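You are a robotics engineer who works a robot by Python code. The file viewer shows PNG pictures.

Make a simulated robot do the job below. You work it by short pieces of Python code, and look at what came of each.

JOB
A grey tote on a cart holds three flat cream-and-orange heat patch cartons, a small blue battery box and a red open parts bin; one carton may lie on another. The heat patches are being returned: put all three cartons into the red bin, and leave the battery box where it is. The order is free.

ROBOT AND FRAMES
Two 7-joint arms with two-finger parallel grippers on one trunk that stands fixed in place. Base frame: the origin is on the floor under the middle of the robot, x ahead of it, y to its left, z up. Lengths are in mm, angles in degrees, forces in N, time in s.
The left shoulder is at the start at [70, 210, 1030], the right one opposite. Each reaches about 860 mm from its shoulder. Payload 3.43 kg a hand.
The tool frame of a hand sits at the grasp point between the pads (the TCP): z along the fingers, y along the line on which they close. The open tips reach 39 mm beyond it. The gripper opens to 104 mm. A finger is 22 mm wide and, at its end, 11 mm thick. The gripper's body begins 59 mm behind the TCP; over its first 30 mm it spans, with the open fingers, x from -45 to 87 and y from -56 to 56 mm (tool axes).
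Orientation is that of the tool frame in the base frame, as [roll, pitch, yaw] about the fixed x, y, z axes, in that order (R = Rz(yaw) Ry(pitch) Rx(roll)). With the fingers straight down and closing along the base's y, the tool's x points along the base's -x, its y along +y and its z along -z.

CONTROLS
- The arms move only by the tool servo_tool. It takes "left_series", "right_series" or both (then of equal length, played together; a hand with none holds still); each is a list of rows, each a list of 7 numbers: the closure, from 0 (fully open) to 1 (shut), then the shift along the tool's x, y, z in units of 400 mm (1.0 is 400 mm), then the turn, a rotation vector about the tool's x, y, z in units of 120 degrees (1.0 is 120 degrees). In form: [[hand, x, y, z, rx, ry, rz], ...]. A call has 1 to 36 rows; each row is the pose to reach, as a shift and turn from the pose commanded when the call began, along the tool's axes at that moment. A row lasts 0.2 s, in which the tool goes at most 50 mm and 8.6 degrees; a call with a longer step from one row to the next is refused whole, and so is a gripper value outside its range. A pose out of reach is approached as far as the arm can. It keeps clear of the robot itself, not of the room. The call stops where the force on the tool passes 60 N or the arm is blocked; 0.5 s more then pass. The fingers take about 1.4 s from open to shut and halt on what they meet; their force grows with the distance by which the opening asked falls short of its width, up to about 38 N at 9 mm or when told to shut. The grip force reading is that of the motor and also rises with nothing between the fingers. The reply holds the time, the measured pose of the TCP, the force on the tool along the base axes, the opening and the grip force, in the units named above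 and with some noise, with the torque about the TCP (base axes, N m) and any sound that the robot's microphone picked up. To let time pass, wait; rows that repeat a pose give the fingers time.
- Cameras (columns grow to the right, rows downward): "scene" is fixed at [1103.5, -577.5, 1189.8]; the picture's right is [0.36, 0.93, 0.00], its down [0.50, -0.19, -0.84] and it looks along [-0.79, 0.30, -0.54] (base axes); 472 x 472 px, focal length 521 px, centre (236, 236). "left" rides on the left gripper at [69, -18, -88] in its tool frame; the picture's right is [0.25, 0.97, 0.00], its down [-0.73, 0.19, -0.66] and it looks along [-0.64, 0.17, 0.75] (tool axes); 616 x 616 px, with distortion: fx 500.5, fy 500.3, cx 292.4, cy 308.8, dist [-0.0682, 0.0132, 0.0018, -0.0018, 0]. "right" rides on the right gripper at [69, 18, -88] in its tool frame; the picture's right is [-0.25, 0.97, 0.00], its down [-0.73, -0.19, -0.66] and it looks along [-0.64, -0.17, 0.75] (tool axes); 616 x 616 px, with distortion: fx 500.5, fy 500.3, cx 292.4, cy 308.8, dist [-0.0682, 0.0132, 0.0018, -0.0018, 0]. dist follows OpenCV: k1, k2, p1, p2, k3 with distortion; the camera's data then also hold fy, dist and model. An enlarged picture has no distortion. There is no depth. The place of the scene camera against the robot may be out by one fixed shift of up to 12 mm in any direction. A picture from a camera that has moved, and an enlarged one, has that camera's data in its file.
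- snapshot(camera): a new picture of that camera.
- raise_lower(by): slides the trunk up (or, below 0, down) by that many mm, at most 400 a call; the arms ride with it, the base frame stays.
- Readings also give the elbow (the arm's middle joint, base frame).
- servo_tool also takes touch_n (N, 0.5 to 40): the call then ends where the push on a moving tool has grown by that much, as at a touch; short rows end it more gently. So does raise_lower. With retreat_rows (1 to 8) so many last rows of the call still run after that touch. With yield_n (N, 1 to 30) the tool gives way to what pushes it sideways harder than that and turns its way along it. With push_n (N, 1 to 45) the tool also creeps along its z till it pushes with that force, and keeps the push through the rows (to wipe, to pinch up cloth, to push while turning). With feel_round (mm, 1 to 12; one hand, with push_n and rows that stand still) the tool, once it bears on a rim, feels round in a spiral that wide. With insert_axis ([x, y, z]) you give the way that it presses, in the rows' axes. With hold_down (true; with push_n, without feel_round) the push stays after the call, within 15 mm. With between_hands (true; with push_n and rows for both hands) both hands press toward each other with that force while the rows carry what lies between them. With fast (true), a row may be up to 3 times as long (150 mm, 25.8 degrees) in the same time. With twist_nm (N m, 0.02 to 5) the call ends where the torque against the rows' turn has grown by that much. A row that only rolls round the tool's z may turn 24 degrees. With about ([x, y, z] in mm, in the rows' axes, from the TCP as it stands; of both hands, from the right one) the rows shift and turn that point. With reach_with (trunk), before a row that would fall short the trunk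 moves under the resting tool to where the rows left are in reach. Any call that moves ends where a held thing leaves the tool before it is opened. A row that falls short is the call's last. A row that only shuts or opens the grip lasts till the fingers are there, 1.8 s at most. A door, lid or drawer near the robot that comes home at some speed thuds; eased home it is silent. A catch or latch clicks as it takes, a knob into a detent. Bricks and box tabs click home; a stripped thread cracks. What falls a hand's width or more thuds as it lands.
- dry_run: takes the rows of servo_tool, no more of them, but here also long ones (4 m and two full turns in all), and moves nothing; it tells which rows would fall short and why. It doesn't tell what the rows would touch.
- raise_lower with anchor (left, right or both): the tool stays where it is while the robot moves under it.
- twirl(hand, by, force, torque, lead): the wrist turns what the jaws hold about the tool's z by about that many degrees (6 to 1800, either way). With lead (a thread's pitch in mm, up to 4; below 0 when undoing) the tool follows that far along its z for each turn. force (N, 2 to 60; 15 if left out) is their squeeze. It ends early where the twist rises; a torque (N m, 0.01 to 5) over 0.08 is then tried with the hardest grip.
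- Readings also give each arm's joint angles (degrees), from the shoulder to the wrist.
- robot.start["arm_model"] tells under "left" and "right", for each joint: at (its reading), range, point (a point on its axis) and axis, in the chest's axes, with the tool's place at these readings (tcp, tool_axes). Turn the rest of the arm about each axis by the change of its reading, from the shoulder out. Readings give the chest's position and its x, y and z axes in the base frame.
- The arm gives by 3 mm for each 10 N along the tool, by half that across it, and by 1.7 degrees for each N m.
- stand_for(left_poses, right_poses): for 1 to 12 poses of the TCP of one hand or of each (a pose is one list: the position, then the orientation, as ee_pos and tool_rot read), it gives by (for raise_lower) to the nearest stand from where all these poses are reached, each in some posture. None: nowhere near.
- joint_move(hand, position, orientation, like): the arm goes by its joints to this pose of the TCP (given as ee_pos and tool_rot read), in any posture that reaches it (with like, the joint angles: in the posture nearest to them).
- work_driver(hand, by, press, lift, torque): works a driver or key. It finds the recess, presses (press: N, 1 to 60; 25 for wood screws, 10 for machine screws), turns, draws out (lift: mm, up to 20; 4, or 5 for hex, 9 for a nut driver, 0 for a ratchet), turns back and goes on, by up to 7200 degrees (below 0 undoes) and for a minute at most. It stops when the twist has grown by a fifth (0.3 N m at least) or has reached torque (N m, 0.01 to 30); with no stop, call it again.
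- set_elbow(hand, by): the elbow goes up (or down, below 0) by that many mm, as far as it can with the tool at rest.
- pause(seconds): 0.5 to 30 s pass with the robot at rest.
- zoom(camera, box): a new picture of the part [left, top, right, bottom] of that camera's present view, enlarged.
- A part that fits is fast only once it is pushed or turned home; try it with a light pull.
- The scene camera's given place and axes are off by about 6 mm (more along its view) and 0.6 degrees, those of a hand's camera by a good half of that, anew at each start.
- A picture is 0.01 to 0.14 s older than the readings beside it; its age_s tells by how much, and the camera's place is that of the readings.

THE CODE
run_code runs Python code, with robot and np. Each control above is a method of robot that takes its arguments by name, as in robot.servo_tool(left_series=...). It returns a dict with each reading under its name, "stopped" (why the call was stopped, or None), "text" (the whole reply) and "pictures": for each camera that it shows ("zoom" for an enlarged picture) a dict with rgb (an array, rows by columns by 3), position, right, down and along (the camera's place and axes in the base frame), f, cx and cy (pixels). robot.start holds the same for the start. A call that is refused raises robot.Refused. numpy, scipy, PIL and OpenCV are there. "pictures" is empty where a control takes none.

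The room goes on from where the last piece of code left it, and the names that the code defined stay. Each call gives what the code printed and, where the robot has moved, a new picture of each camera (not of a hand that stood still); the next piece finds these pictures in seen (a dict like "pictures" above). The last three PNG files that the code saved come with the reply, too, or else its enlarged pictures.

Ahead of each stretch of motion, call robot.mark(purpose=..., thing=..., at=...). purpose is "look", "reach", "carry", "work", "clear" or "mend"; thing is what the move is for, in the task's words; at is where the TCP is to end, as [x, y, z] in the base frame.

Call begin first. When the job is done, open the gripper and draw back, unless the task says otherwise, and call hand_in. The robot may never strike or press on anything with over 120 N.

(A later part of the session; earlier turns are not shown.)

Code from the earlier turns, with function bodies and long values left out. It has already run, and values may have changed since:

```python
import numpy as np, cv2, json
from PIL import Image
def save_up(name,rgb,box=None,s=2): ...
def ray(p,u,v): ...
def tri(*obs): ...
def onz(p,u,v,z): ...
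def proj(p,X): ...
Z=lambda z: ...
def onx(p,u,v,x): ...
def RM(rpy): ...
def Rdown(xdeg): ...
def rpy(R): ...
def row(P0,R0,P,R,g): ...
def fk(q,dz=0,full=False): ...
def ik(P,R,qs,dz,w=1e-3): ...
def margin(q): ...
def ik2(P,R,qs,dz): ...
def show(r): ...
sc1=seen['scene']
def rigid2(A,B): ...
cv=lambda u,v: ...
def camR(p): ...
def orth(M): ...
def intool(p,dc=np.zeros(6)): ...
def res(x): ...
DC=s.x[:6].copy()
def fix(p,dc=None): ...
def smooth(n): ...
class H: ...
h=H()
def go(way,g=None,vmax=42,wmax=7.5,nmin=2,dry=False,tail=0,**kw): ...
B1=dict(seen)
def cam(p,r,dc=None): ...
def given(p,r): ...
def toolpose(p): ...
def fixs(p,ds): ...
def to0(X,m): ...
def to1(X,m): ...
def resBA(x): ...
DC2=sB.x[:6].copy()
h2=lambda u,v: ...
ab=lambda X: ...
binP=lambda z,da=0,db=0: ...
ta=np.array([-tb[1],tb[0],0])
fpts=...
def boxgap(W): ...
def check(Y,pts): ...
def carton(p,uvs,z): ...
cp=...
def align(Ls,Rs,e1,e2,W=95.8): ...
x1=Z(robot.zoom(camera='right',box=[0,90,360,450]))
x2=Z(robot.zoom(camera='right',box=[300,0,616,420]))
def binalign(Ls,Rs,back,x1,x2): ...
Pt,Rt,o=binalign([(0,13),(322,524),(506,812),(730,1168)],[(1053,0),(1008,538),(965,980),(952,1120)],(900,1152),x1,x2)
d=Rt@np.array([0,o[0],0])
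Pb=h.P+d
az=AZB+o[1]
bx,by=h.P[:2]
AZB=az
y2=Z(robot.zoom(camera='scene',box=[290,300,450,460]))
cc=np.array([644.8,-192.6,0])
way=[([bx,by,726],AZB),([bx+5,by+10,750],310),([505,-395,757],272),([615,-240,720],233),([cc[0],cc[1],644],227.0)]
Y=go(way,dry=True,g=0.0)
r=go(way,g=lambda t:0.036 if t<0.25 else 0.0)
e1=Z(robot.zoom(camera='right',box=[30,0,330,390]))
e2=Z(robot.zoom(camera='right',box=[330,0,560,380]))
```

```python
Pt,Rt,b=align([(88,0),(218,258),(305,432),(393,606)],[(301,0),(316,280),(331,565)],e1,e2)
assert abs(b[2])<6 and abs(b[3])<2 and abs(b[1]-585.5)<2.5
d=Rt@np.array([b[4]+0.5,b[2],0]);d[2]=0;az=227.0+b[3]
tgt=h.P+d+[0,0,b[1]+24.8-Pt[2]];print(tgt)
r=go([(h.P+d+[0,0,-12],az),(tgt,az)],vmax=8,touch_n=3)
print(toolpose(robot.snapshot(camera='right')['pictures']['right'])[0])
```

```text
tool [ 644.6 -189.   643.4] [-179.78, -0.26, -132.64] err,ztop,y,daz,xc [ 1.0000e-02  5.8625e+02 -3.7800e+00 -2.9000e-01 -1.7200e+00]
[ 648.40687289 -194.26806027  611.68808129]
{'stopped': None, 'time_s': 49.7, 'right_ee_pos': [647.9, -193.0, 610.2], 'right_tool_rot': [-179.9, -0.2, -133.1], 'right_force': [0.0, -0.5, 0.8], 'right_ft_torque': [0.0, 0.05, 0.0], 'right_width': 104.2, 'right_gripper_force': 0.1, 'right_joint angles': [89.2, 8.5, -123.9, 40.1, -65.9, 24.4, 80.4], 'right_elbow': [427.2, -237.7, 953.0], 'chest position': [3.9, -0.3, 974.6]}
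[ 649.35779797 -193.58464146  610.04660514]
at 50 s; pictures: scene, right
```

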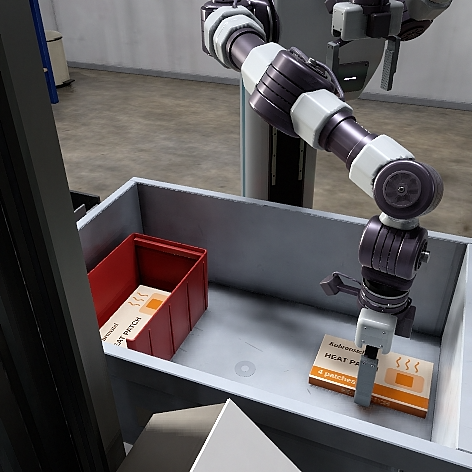

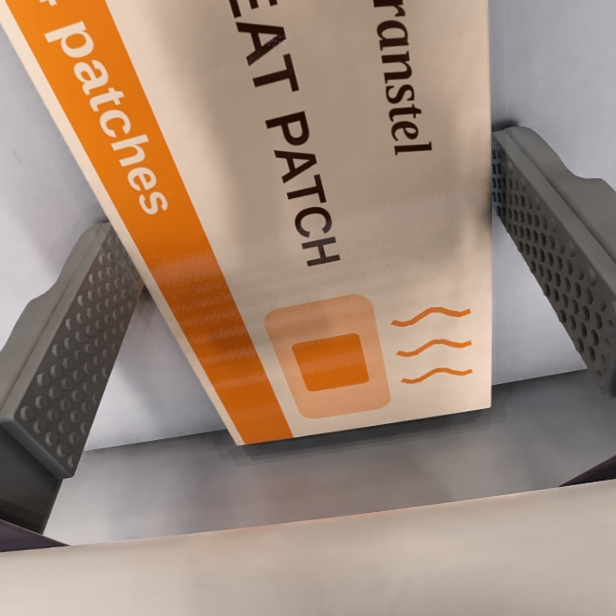

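```python
r=robot.servo_tool(right_series=[[0.17,0,0,0,0,0,0]]*2);h.g=0.17;show(r)
assert 93<r['right_width']<98
bxy=np.array([435.8,-505.3])
way=[(h.P-10*ta+[0,0,22],227),(h.P-75*ta+[0,0,95],240),([515,-372,760],279),([bxy[0]+5,bxy[1]+12,757],313),([bxy[0],bxy[1],745],AZB)]
Y=go(way,vmax=30,dry=True);check(Y,cp)
```

```text
{'stopped': None, 'time_s': 50.6, 'right_ee_pos': [647.6, -193.5, 609.7], 'right_tool_rot': [-180.0, -0.2, -133.1], 'right_force': [-0.1, 0.0, -0.2], 'right_mean force': [-0.28, 0.01, 0.11], 'right_ft_torque': [-0.03, 0.0, -0.02], 'right_width': 94.1, 'right_gripper_force': 27.4, 'right_joint angles': [89.2, 8.6, -123.9, 40.1, -65.9, 24.5, 80.4], 'right_elbow': [424.6, -236.6, 951.7], 'chest position': [4.0, -0.3, 974.6]}
17 every row is in reach
[ 646. -197.  621.] az -133.0 bottom 577.0 bin gap 200.0 tote [np.float64(69.0), np.float64(363.0), np.float64(31.0)]
[ 640. -204.  639.] az -133.0 bottom 595.0 bin gap 191.0 tote [np.float64(69.0), np.float64(354.0), np.float64(41.0)]
[ 628. -216.  663.] az -130.0 bottom 619.0 bin gap 172.0 tote [np.float64(69.0), np.float64(336.0), np.float64(57.0)]
[ 615. -230.  686.] az -126.0 bottom 642.0 bin gap 149.0 tote [np.float64(68.0), np.float64(313.0), np.float64(73.0)]
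[ 600. -248.  705.] az -121.0 bottom 661.0 bin gap 123.0 tote [np.float64(68.0), np.float64(287.0), np.float64(93.0)]
[ 584. -268.  720.] az -115.0 bottom 676.0 bin gap 95.0 tote [np.float64(65.0), np.float64(259.0), np.float64(115.0)]
[ 569. -289.  734.] az -108.0 bottom 690.0 bin gap 68.0 tote [np.float64(60.0), np.float64(231.0), np.float64(140.0)]
[ 554. -312.  745.] az -100.0 bottom 701.0 bin gap 42.0 tote [np.float64(58.0), np.float64(204.0), np.float64(166.0)]
[ 539. -335.  754.] az -93.0 bottom 710.0 bin gap 24.0 tote [np.float64(57.0), np.float64(179.0), np.float64(194.0)]
[ 524. -358.  759.] az -85.0 bottom 715.0 bin gap 22.0 tote [np.float64(58.0), np.float64(155.0), np.float64(224.0)]
[ 508. -383.  760.] az -78.0 bottom 716.0 bin gap 23.0 tote [np.float64(61.0), np.float64(131.0), np.float64(257.0)]
[ 492. -408.  760.] az -71.0 bottom 716.0 bin gap 23.0 tote [np.float64(65.0), np.float64(107.0), np.float64(292.0)]
[ 476. -433.  759.] az -64.0 bottom 715.0 bin gap 22.0 tote [np.float64(71.0), np.float64(85.0), np.float64(328.0)]
[ 460. -458.  759.] az -57.0 bottom 715.0 bin gap 22.0 tote [np.float64(78.0), np.float64(64.0), np.float64(365.0)]
[ 445. -484.  758.] az -50.0 bottom 714.0 bin gap 21.0 tote [np.float64(89.0), np.float64(40.0), np.float64(397.0)]
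[ 438. -499.  753.] az -45.0 bottom 709.0 bin gap 21.0 tote [np.float64(98.0), np.float64(23.0), np.float64(414.0)]
[ 436. -505.  745.] az -43.0 bottom 701.0 bin gap 13.0 tote [np.float64(101.0), np.float64(18.0), np.float64(420.0)]
at 51 s; pictures: scene, right
```

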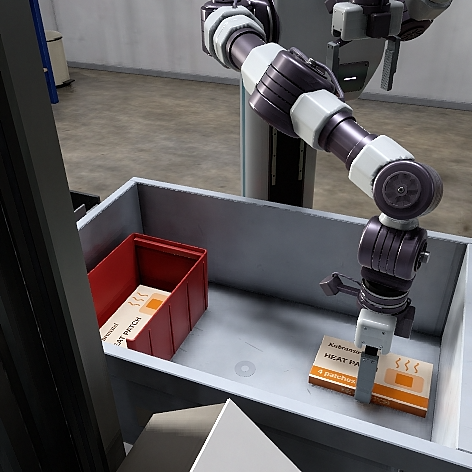

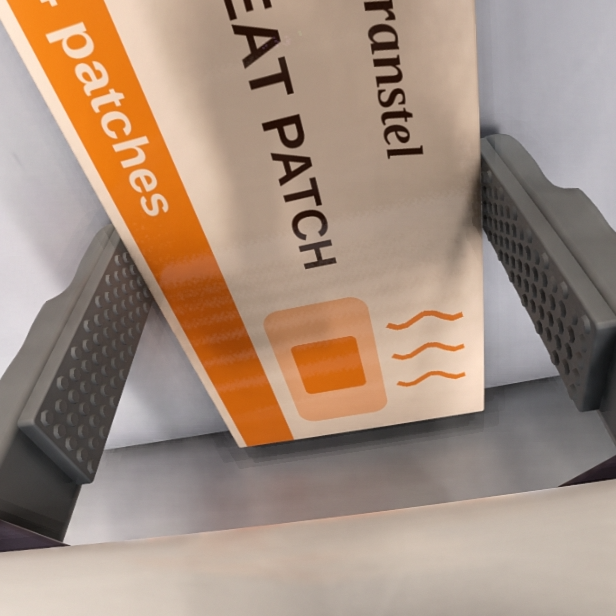

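```python
robot.mark(purpose='carry',thing='third heat patch carton',at=[bxy[0],bxy[1],645])
r=go(way,vmax=30)
x1=Z(robot.zoom(camera='right',box=[0,90,360,450]))
x2=Z(robot.zoom(camera='right',box=[300,0,616,420]))
for n,p in (('x1',x1),('x2',x2)):
    Image.fromarray(cv2.resize(np.uint8(255*(p['rgb']/255.)**0.6),None,fx=2,fy=2,interpolation=cv2.INTER_CUBIC)).save(n+'.png')
```

```text
{'stopped': None, 'time_s': 55.3, 'right_ee_pos': [436.0, -503.6, 744.8], 'right_tool_rot': [180.0, 0.2, -43.1], 'right_force': [0.2, 0.2, -0.7], 'right_ft_torque': [-0.01, 0.0, 0.02], 'right_width': 94.1, 'right_gripper_force': 26.7, 'right_joint angles': [129.5, 66.3, -138.7, 92.9, -77.5, 14.2, -25.4], 'right_elbow': [208.0, -524.7, 1059.4], 'chest position': [2.3, -1.5, 973.1]}
at 55 s; pictures: scene, right, x1.png, x2.png
```

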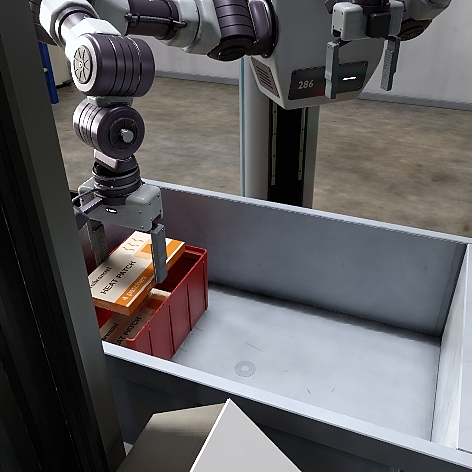

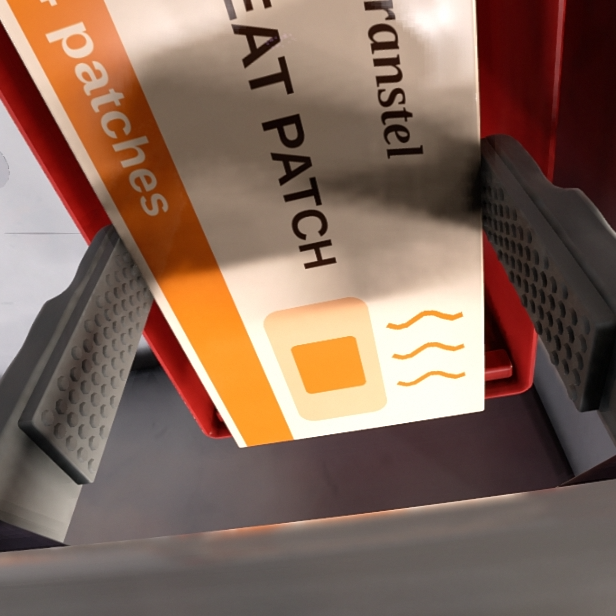

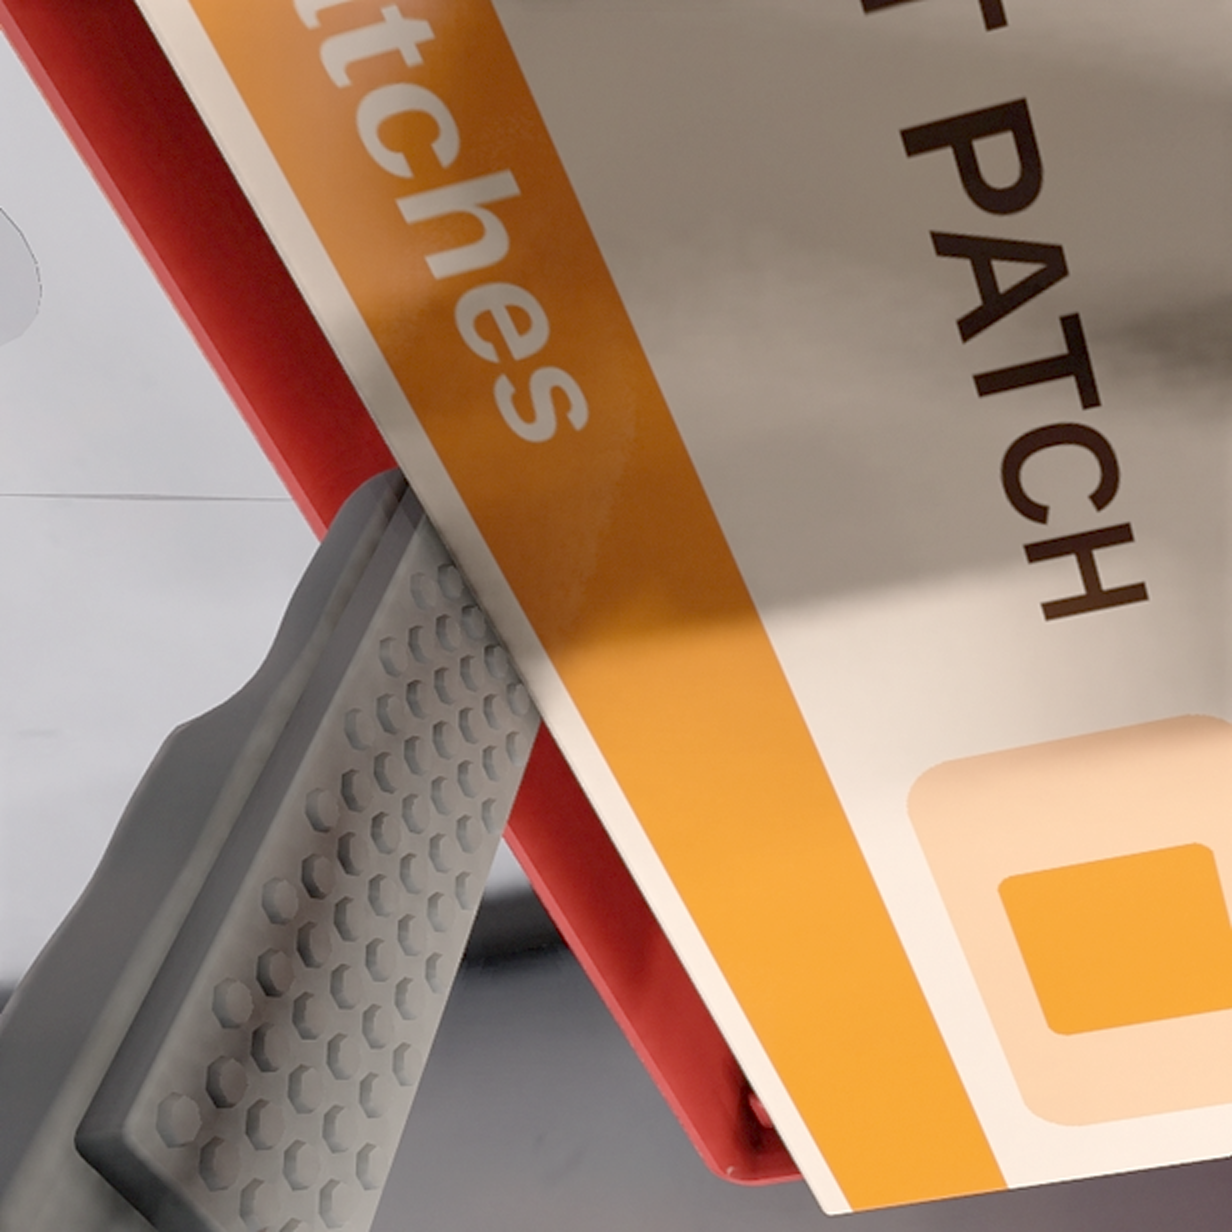

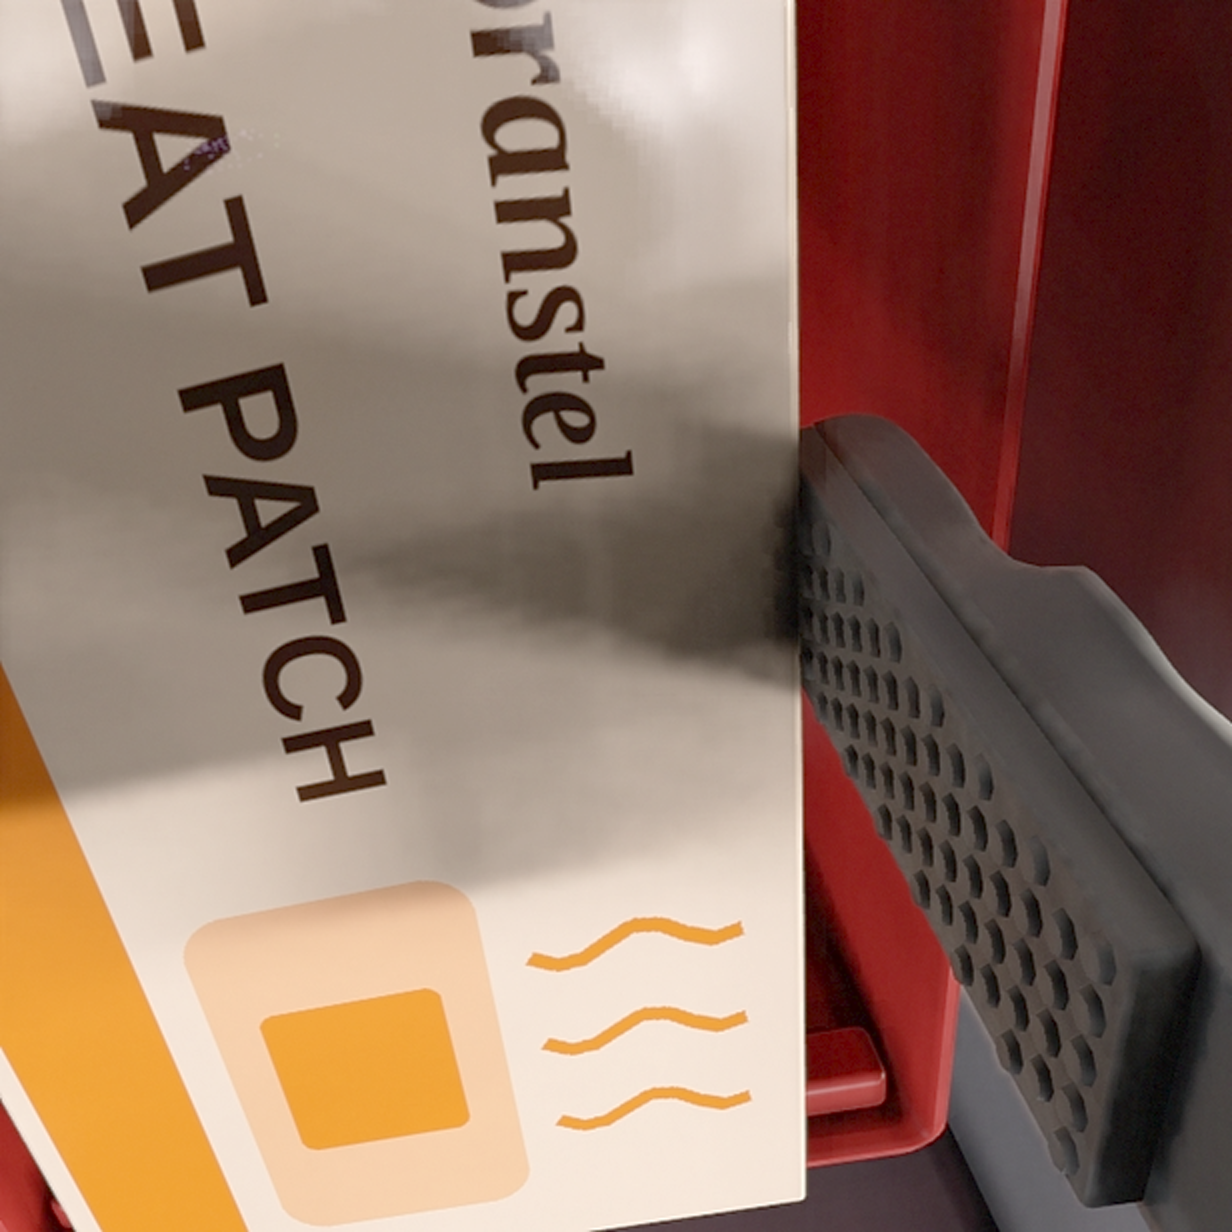

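```python
Pt,Rt,o=binalign([(0,30),(320,540),(503,838),(708,1170)],[(1067,0),(1008,550),(958,985),(946,1122)],(895,1155),x1,x2)
assert abs(o[0])<4 and abs(o[1])<2 and abs(o[2]+120)<8
d=Rt@np.array([1.0,o[0],0]);d[2]=0;Pb=h.P+d;az=AZB+o[1]
r=go([([Pb[0],Pb[1],725],az),([Pb[0],Pb[1],655],az)],vmax=28)
if not r['stopped'] and np.linalg.norm(r['right_force'])<4:
    r=go([([Pb[0],Pb[1],639],az)],vmax=4,touch_n=3)
```

```text
tool [ 434.7 -503.8  744.1] [179.96, 0.29, -42.79] y,daz,back,width [   1.18   -0.46 -119.17  149.21]
{'stopped': None, 'time_s': 56.9, 'right_ee_pos': [435.1, -505.8, 652.8], 'right_tool_rot': [-179.8, 0.0, -43.5], 'right_force': [-0.4, -0.3, -0.5], 'right_ft_torque': [0.01, 0.0, 0.01], 'right_width': 94.1, 'right_gripper_force': 27.2, 'right_joint angles': [109.0, 68.8, -128.6, 90.1, -68.8, 6.5, -26.3], 'right_elbow': [219.3, -530.8, 1006.9], 'chest position': [2.6, -1.8, 974.4]}
{'stopped': "stopped in row 5 (right hand): the force on the tool changed by as much as was asked; the commanded pose now lies on the row's line, as far along as the tool got", 'time_s': 58.5, 'right_ee_pos': [434.7, -506.4, 648.0], 'right_tool_rot': [-179.8, -0.1, -43.5], 'right_force': [-0.1, -0.4, -0.3], 'right_ft_torque': [0.02, -0.01, 0.0], 'right_width': 94.1, 'right_gripper_force': 27.2, 'right_joint angles': [108.1, 68.6, -128.5, 89.7, -68.0, 6.3, -26.4], 'right_elbow': [220.9, -528.7, 1002.3], 'chest position': [2.5, -1.8, 974.3]}
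at 58 s; pictures: scene, right
```

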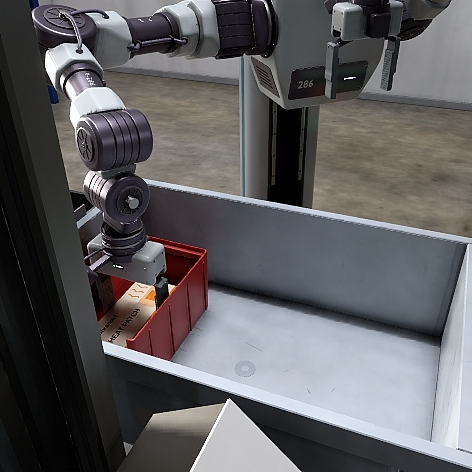

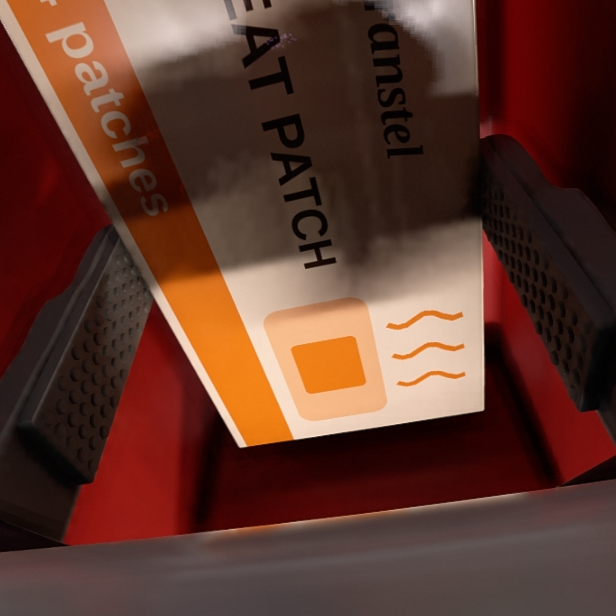

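```python
bx,by=h.P[:2]
way=[([bx,by,730],az),([bx+8,by+14,780],az-2),([bx+35,by+60,850],az-10)]
Y=go(way,dry=True,g=0.03)
rows=[row(h.P,h.R,P,Rdown(a),0.03) for P,a in way]
ok='every row' in robot.dry_run(right_series=rows)['text']
if ok:
    robot.mark(purpose='clear',thing='third heat patch carton',at=way[-1][0])
    r=robot.servo_tool(right_series=[[0.034,0,0,0,0,0,0]]);h.g=0.034;show(r)
    assert r['right_width']>98.5 and np.linalg.norm(r['right_force'])<4
    r=go(way,g=lambda t:0.034 if t<0.55 else 0.0)
    f1=Z(robot.zoom(camera='scene',box=[80,225,220,365]))
```

```text
8 every row is in reach
{'stopped': None, 'time_s': 59.0, 'right_ee_pos': [435.4, -506.8, 647.2], 'right_tool_rot': [-179.8, 0.0, -43.5], 'right_force': [-0.4, 0.0, -0.2], 'right_mean force': [-0.11, 0.01, 0.44], 'right_ft_torque': [0.0, 0.01, -0.01], 'right_width': 100.0, 'right_gripper_force': 0.1, 'right_joint angles': [108.0, 68.5, -128.5, 89.7, -68.0, 6.4, -26.3], 'right_elbow': [225.1, -531.2, 1006.4], 'chest position': [2.6, -1.8, 974.4]}
{'stopped': None, 'time_s': 61.1, 'right_ee_pos': [471.0, -446.2, 847.4], 'right_tool_rot': [179.7, -0.2, -53.5], 'right_force': [-1.0, -0.1, -0.8], 'right_ft_torque': [0.01, -0.03, -0.01], 'right_width': 104.1, 'right_gripper_force': 0.1, 'right_joint angles': [136.5, 54.5, -135.1, 91.4, -85.0, 24.4, -8.7], 'right_elbow': [243.4, -486.0, 1121.1], 'chest position': [3.3, -0.9, 976.8]}
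at 61 s; pictures: scene, right, 119_zoom.png
```

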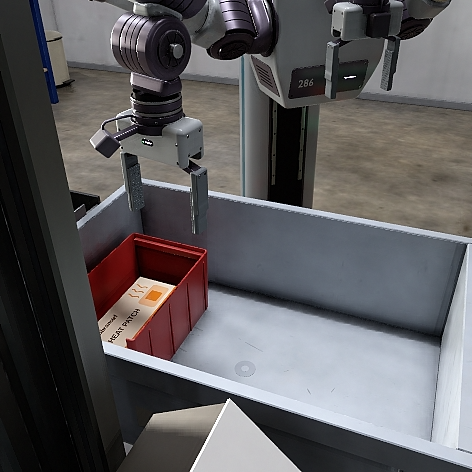

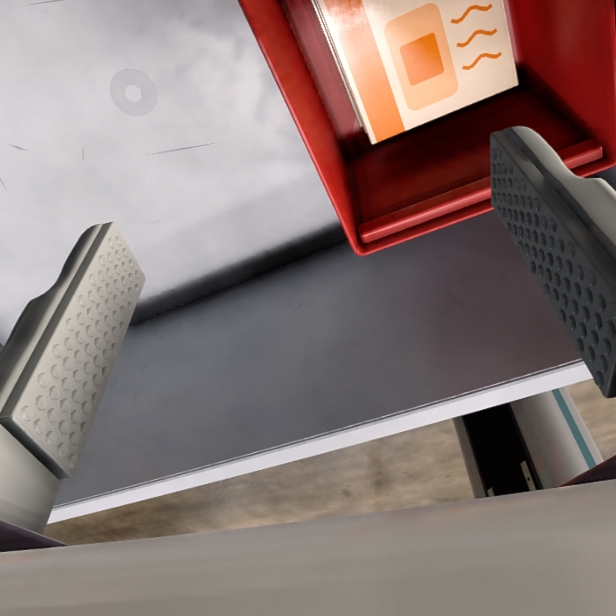

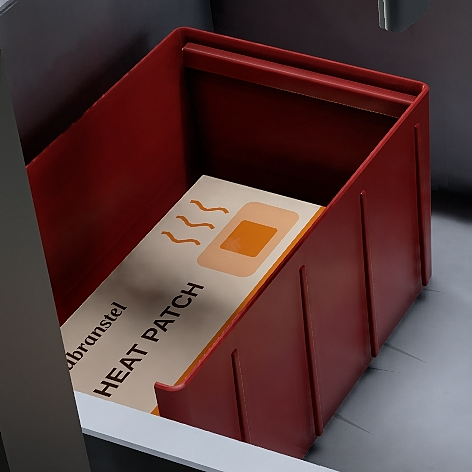

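```python
ln=robot.snapshot(camera='left')['pictures']['left']
a=B1['left']['rgb'];b=ln['rgb']
im=np.hstack([a[300:500,0:260],b[300:500,0:260]])
Image.fromarray(cv2.resize(im,None,fx=2.5,fy=2.5,interpolation=cv2.INTER_CUBIC)).save('bat.png')
k=Z(robot.zoom(camera='right',box=[280,0,540,200]))
Image.fromarray(k['rgb']).save('stack.png')
sn=robot.snapshot(camera='scene')['pictures']['scene']
g=lambda p,bx:np.float32(cv2.cvtColor(p['rgb'],cv2.COLOR_RGB2GRAY)[bx[1]:bx[3],bx[0]:bx[2]])
print('tote corner shift px',cv2.phaseCorrelate(g(sc1,(400,215,472,290)),g(sn,(400,215,472,290))))
```

```text
tote corner shift px ((0.011601793757371581, 0.5192438497053473), 0.9959736178539418)
at 61 s; pictures: bat.png, stack.png
```

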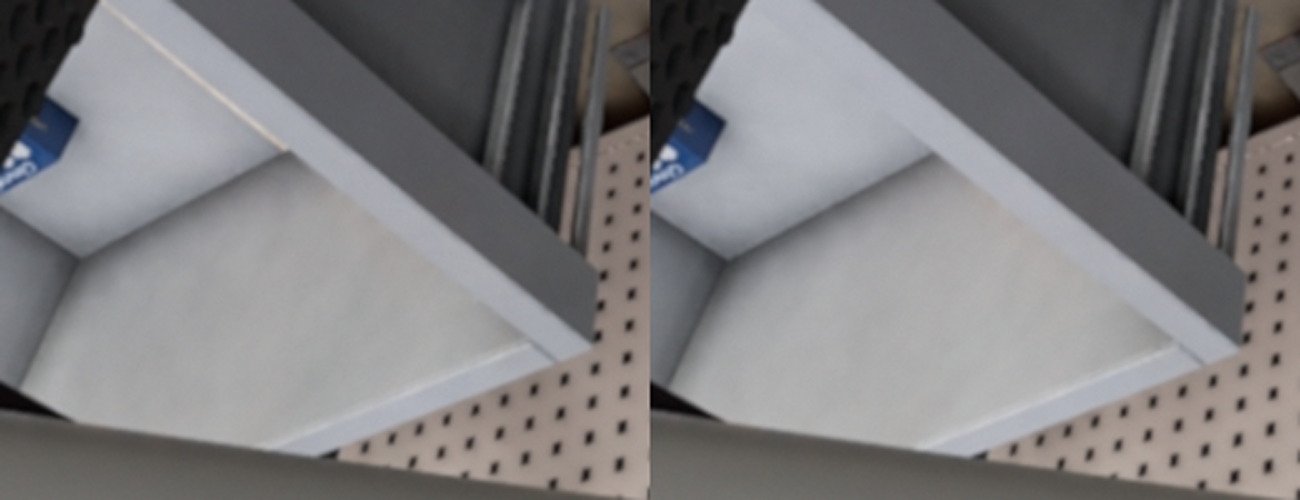

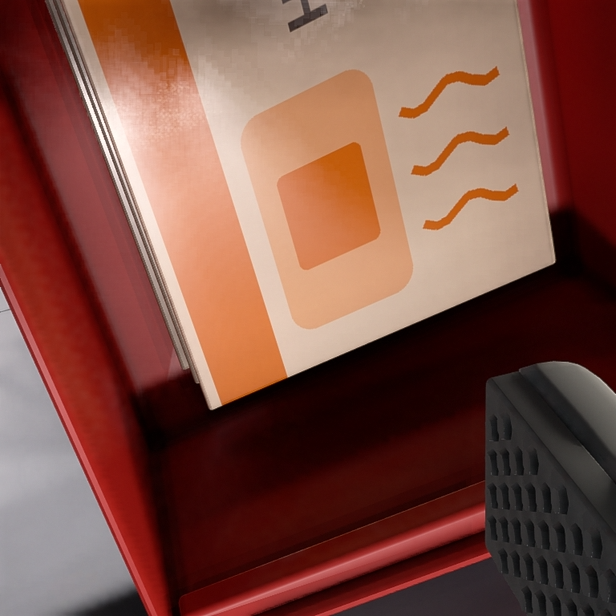

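Request:
hand_in()

```text
Handed in.
```

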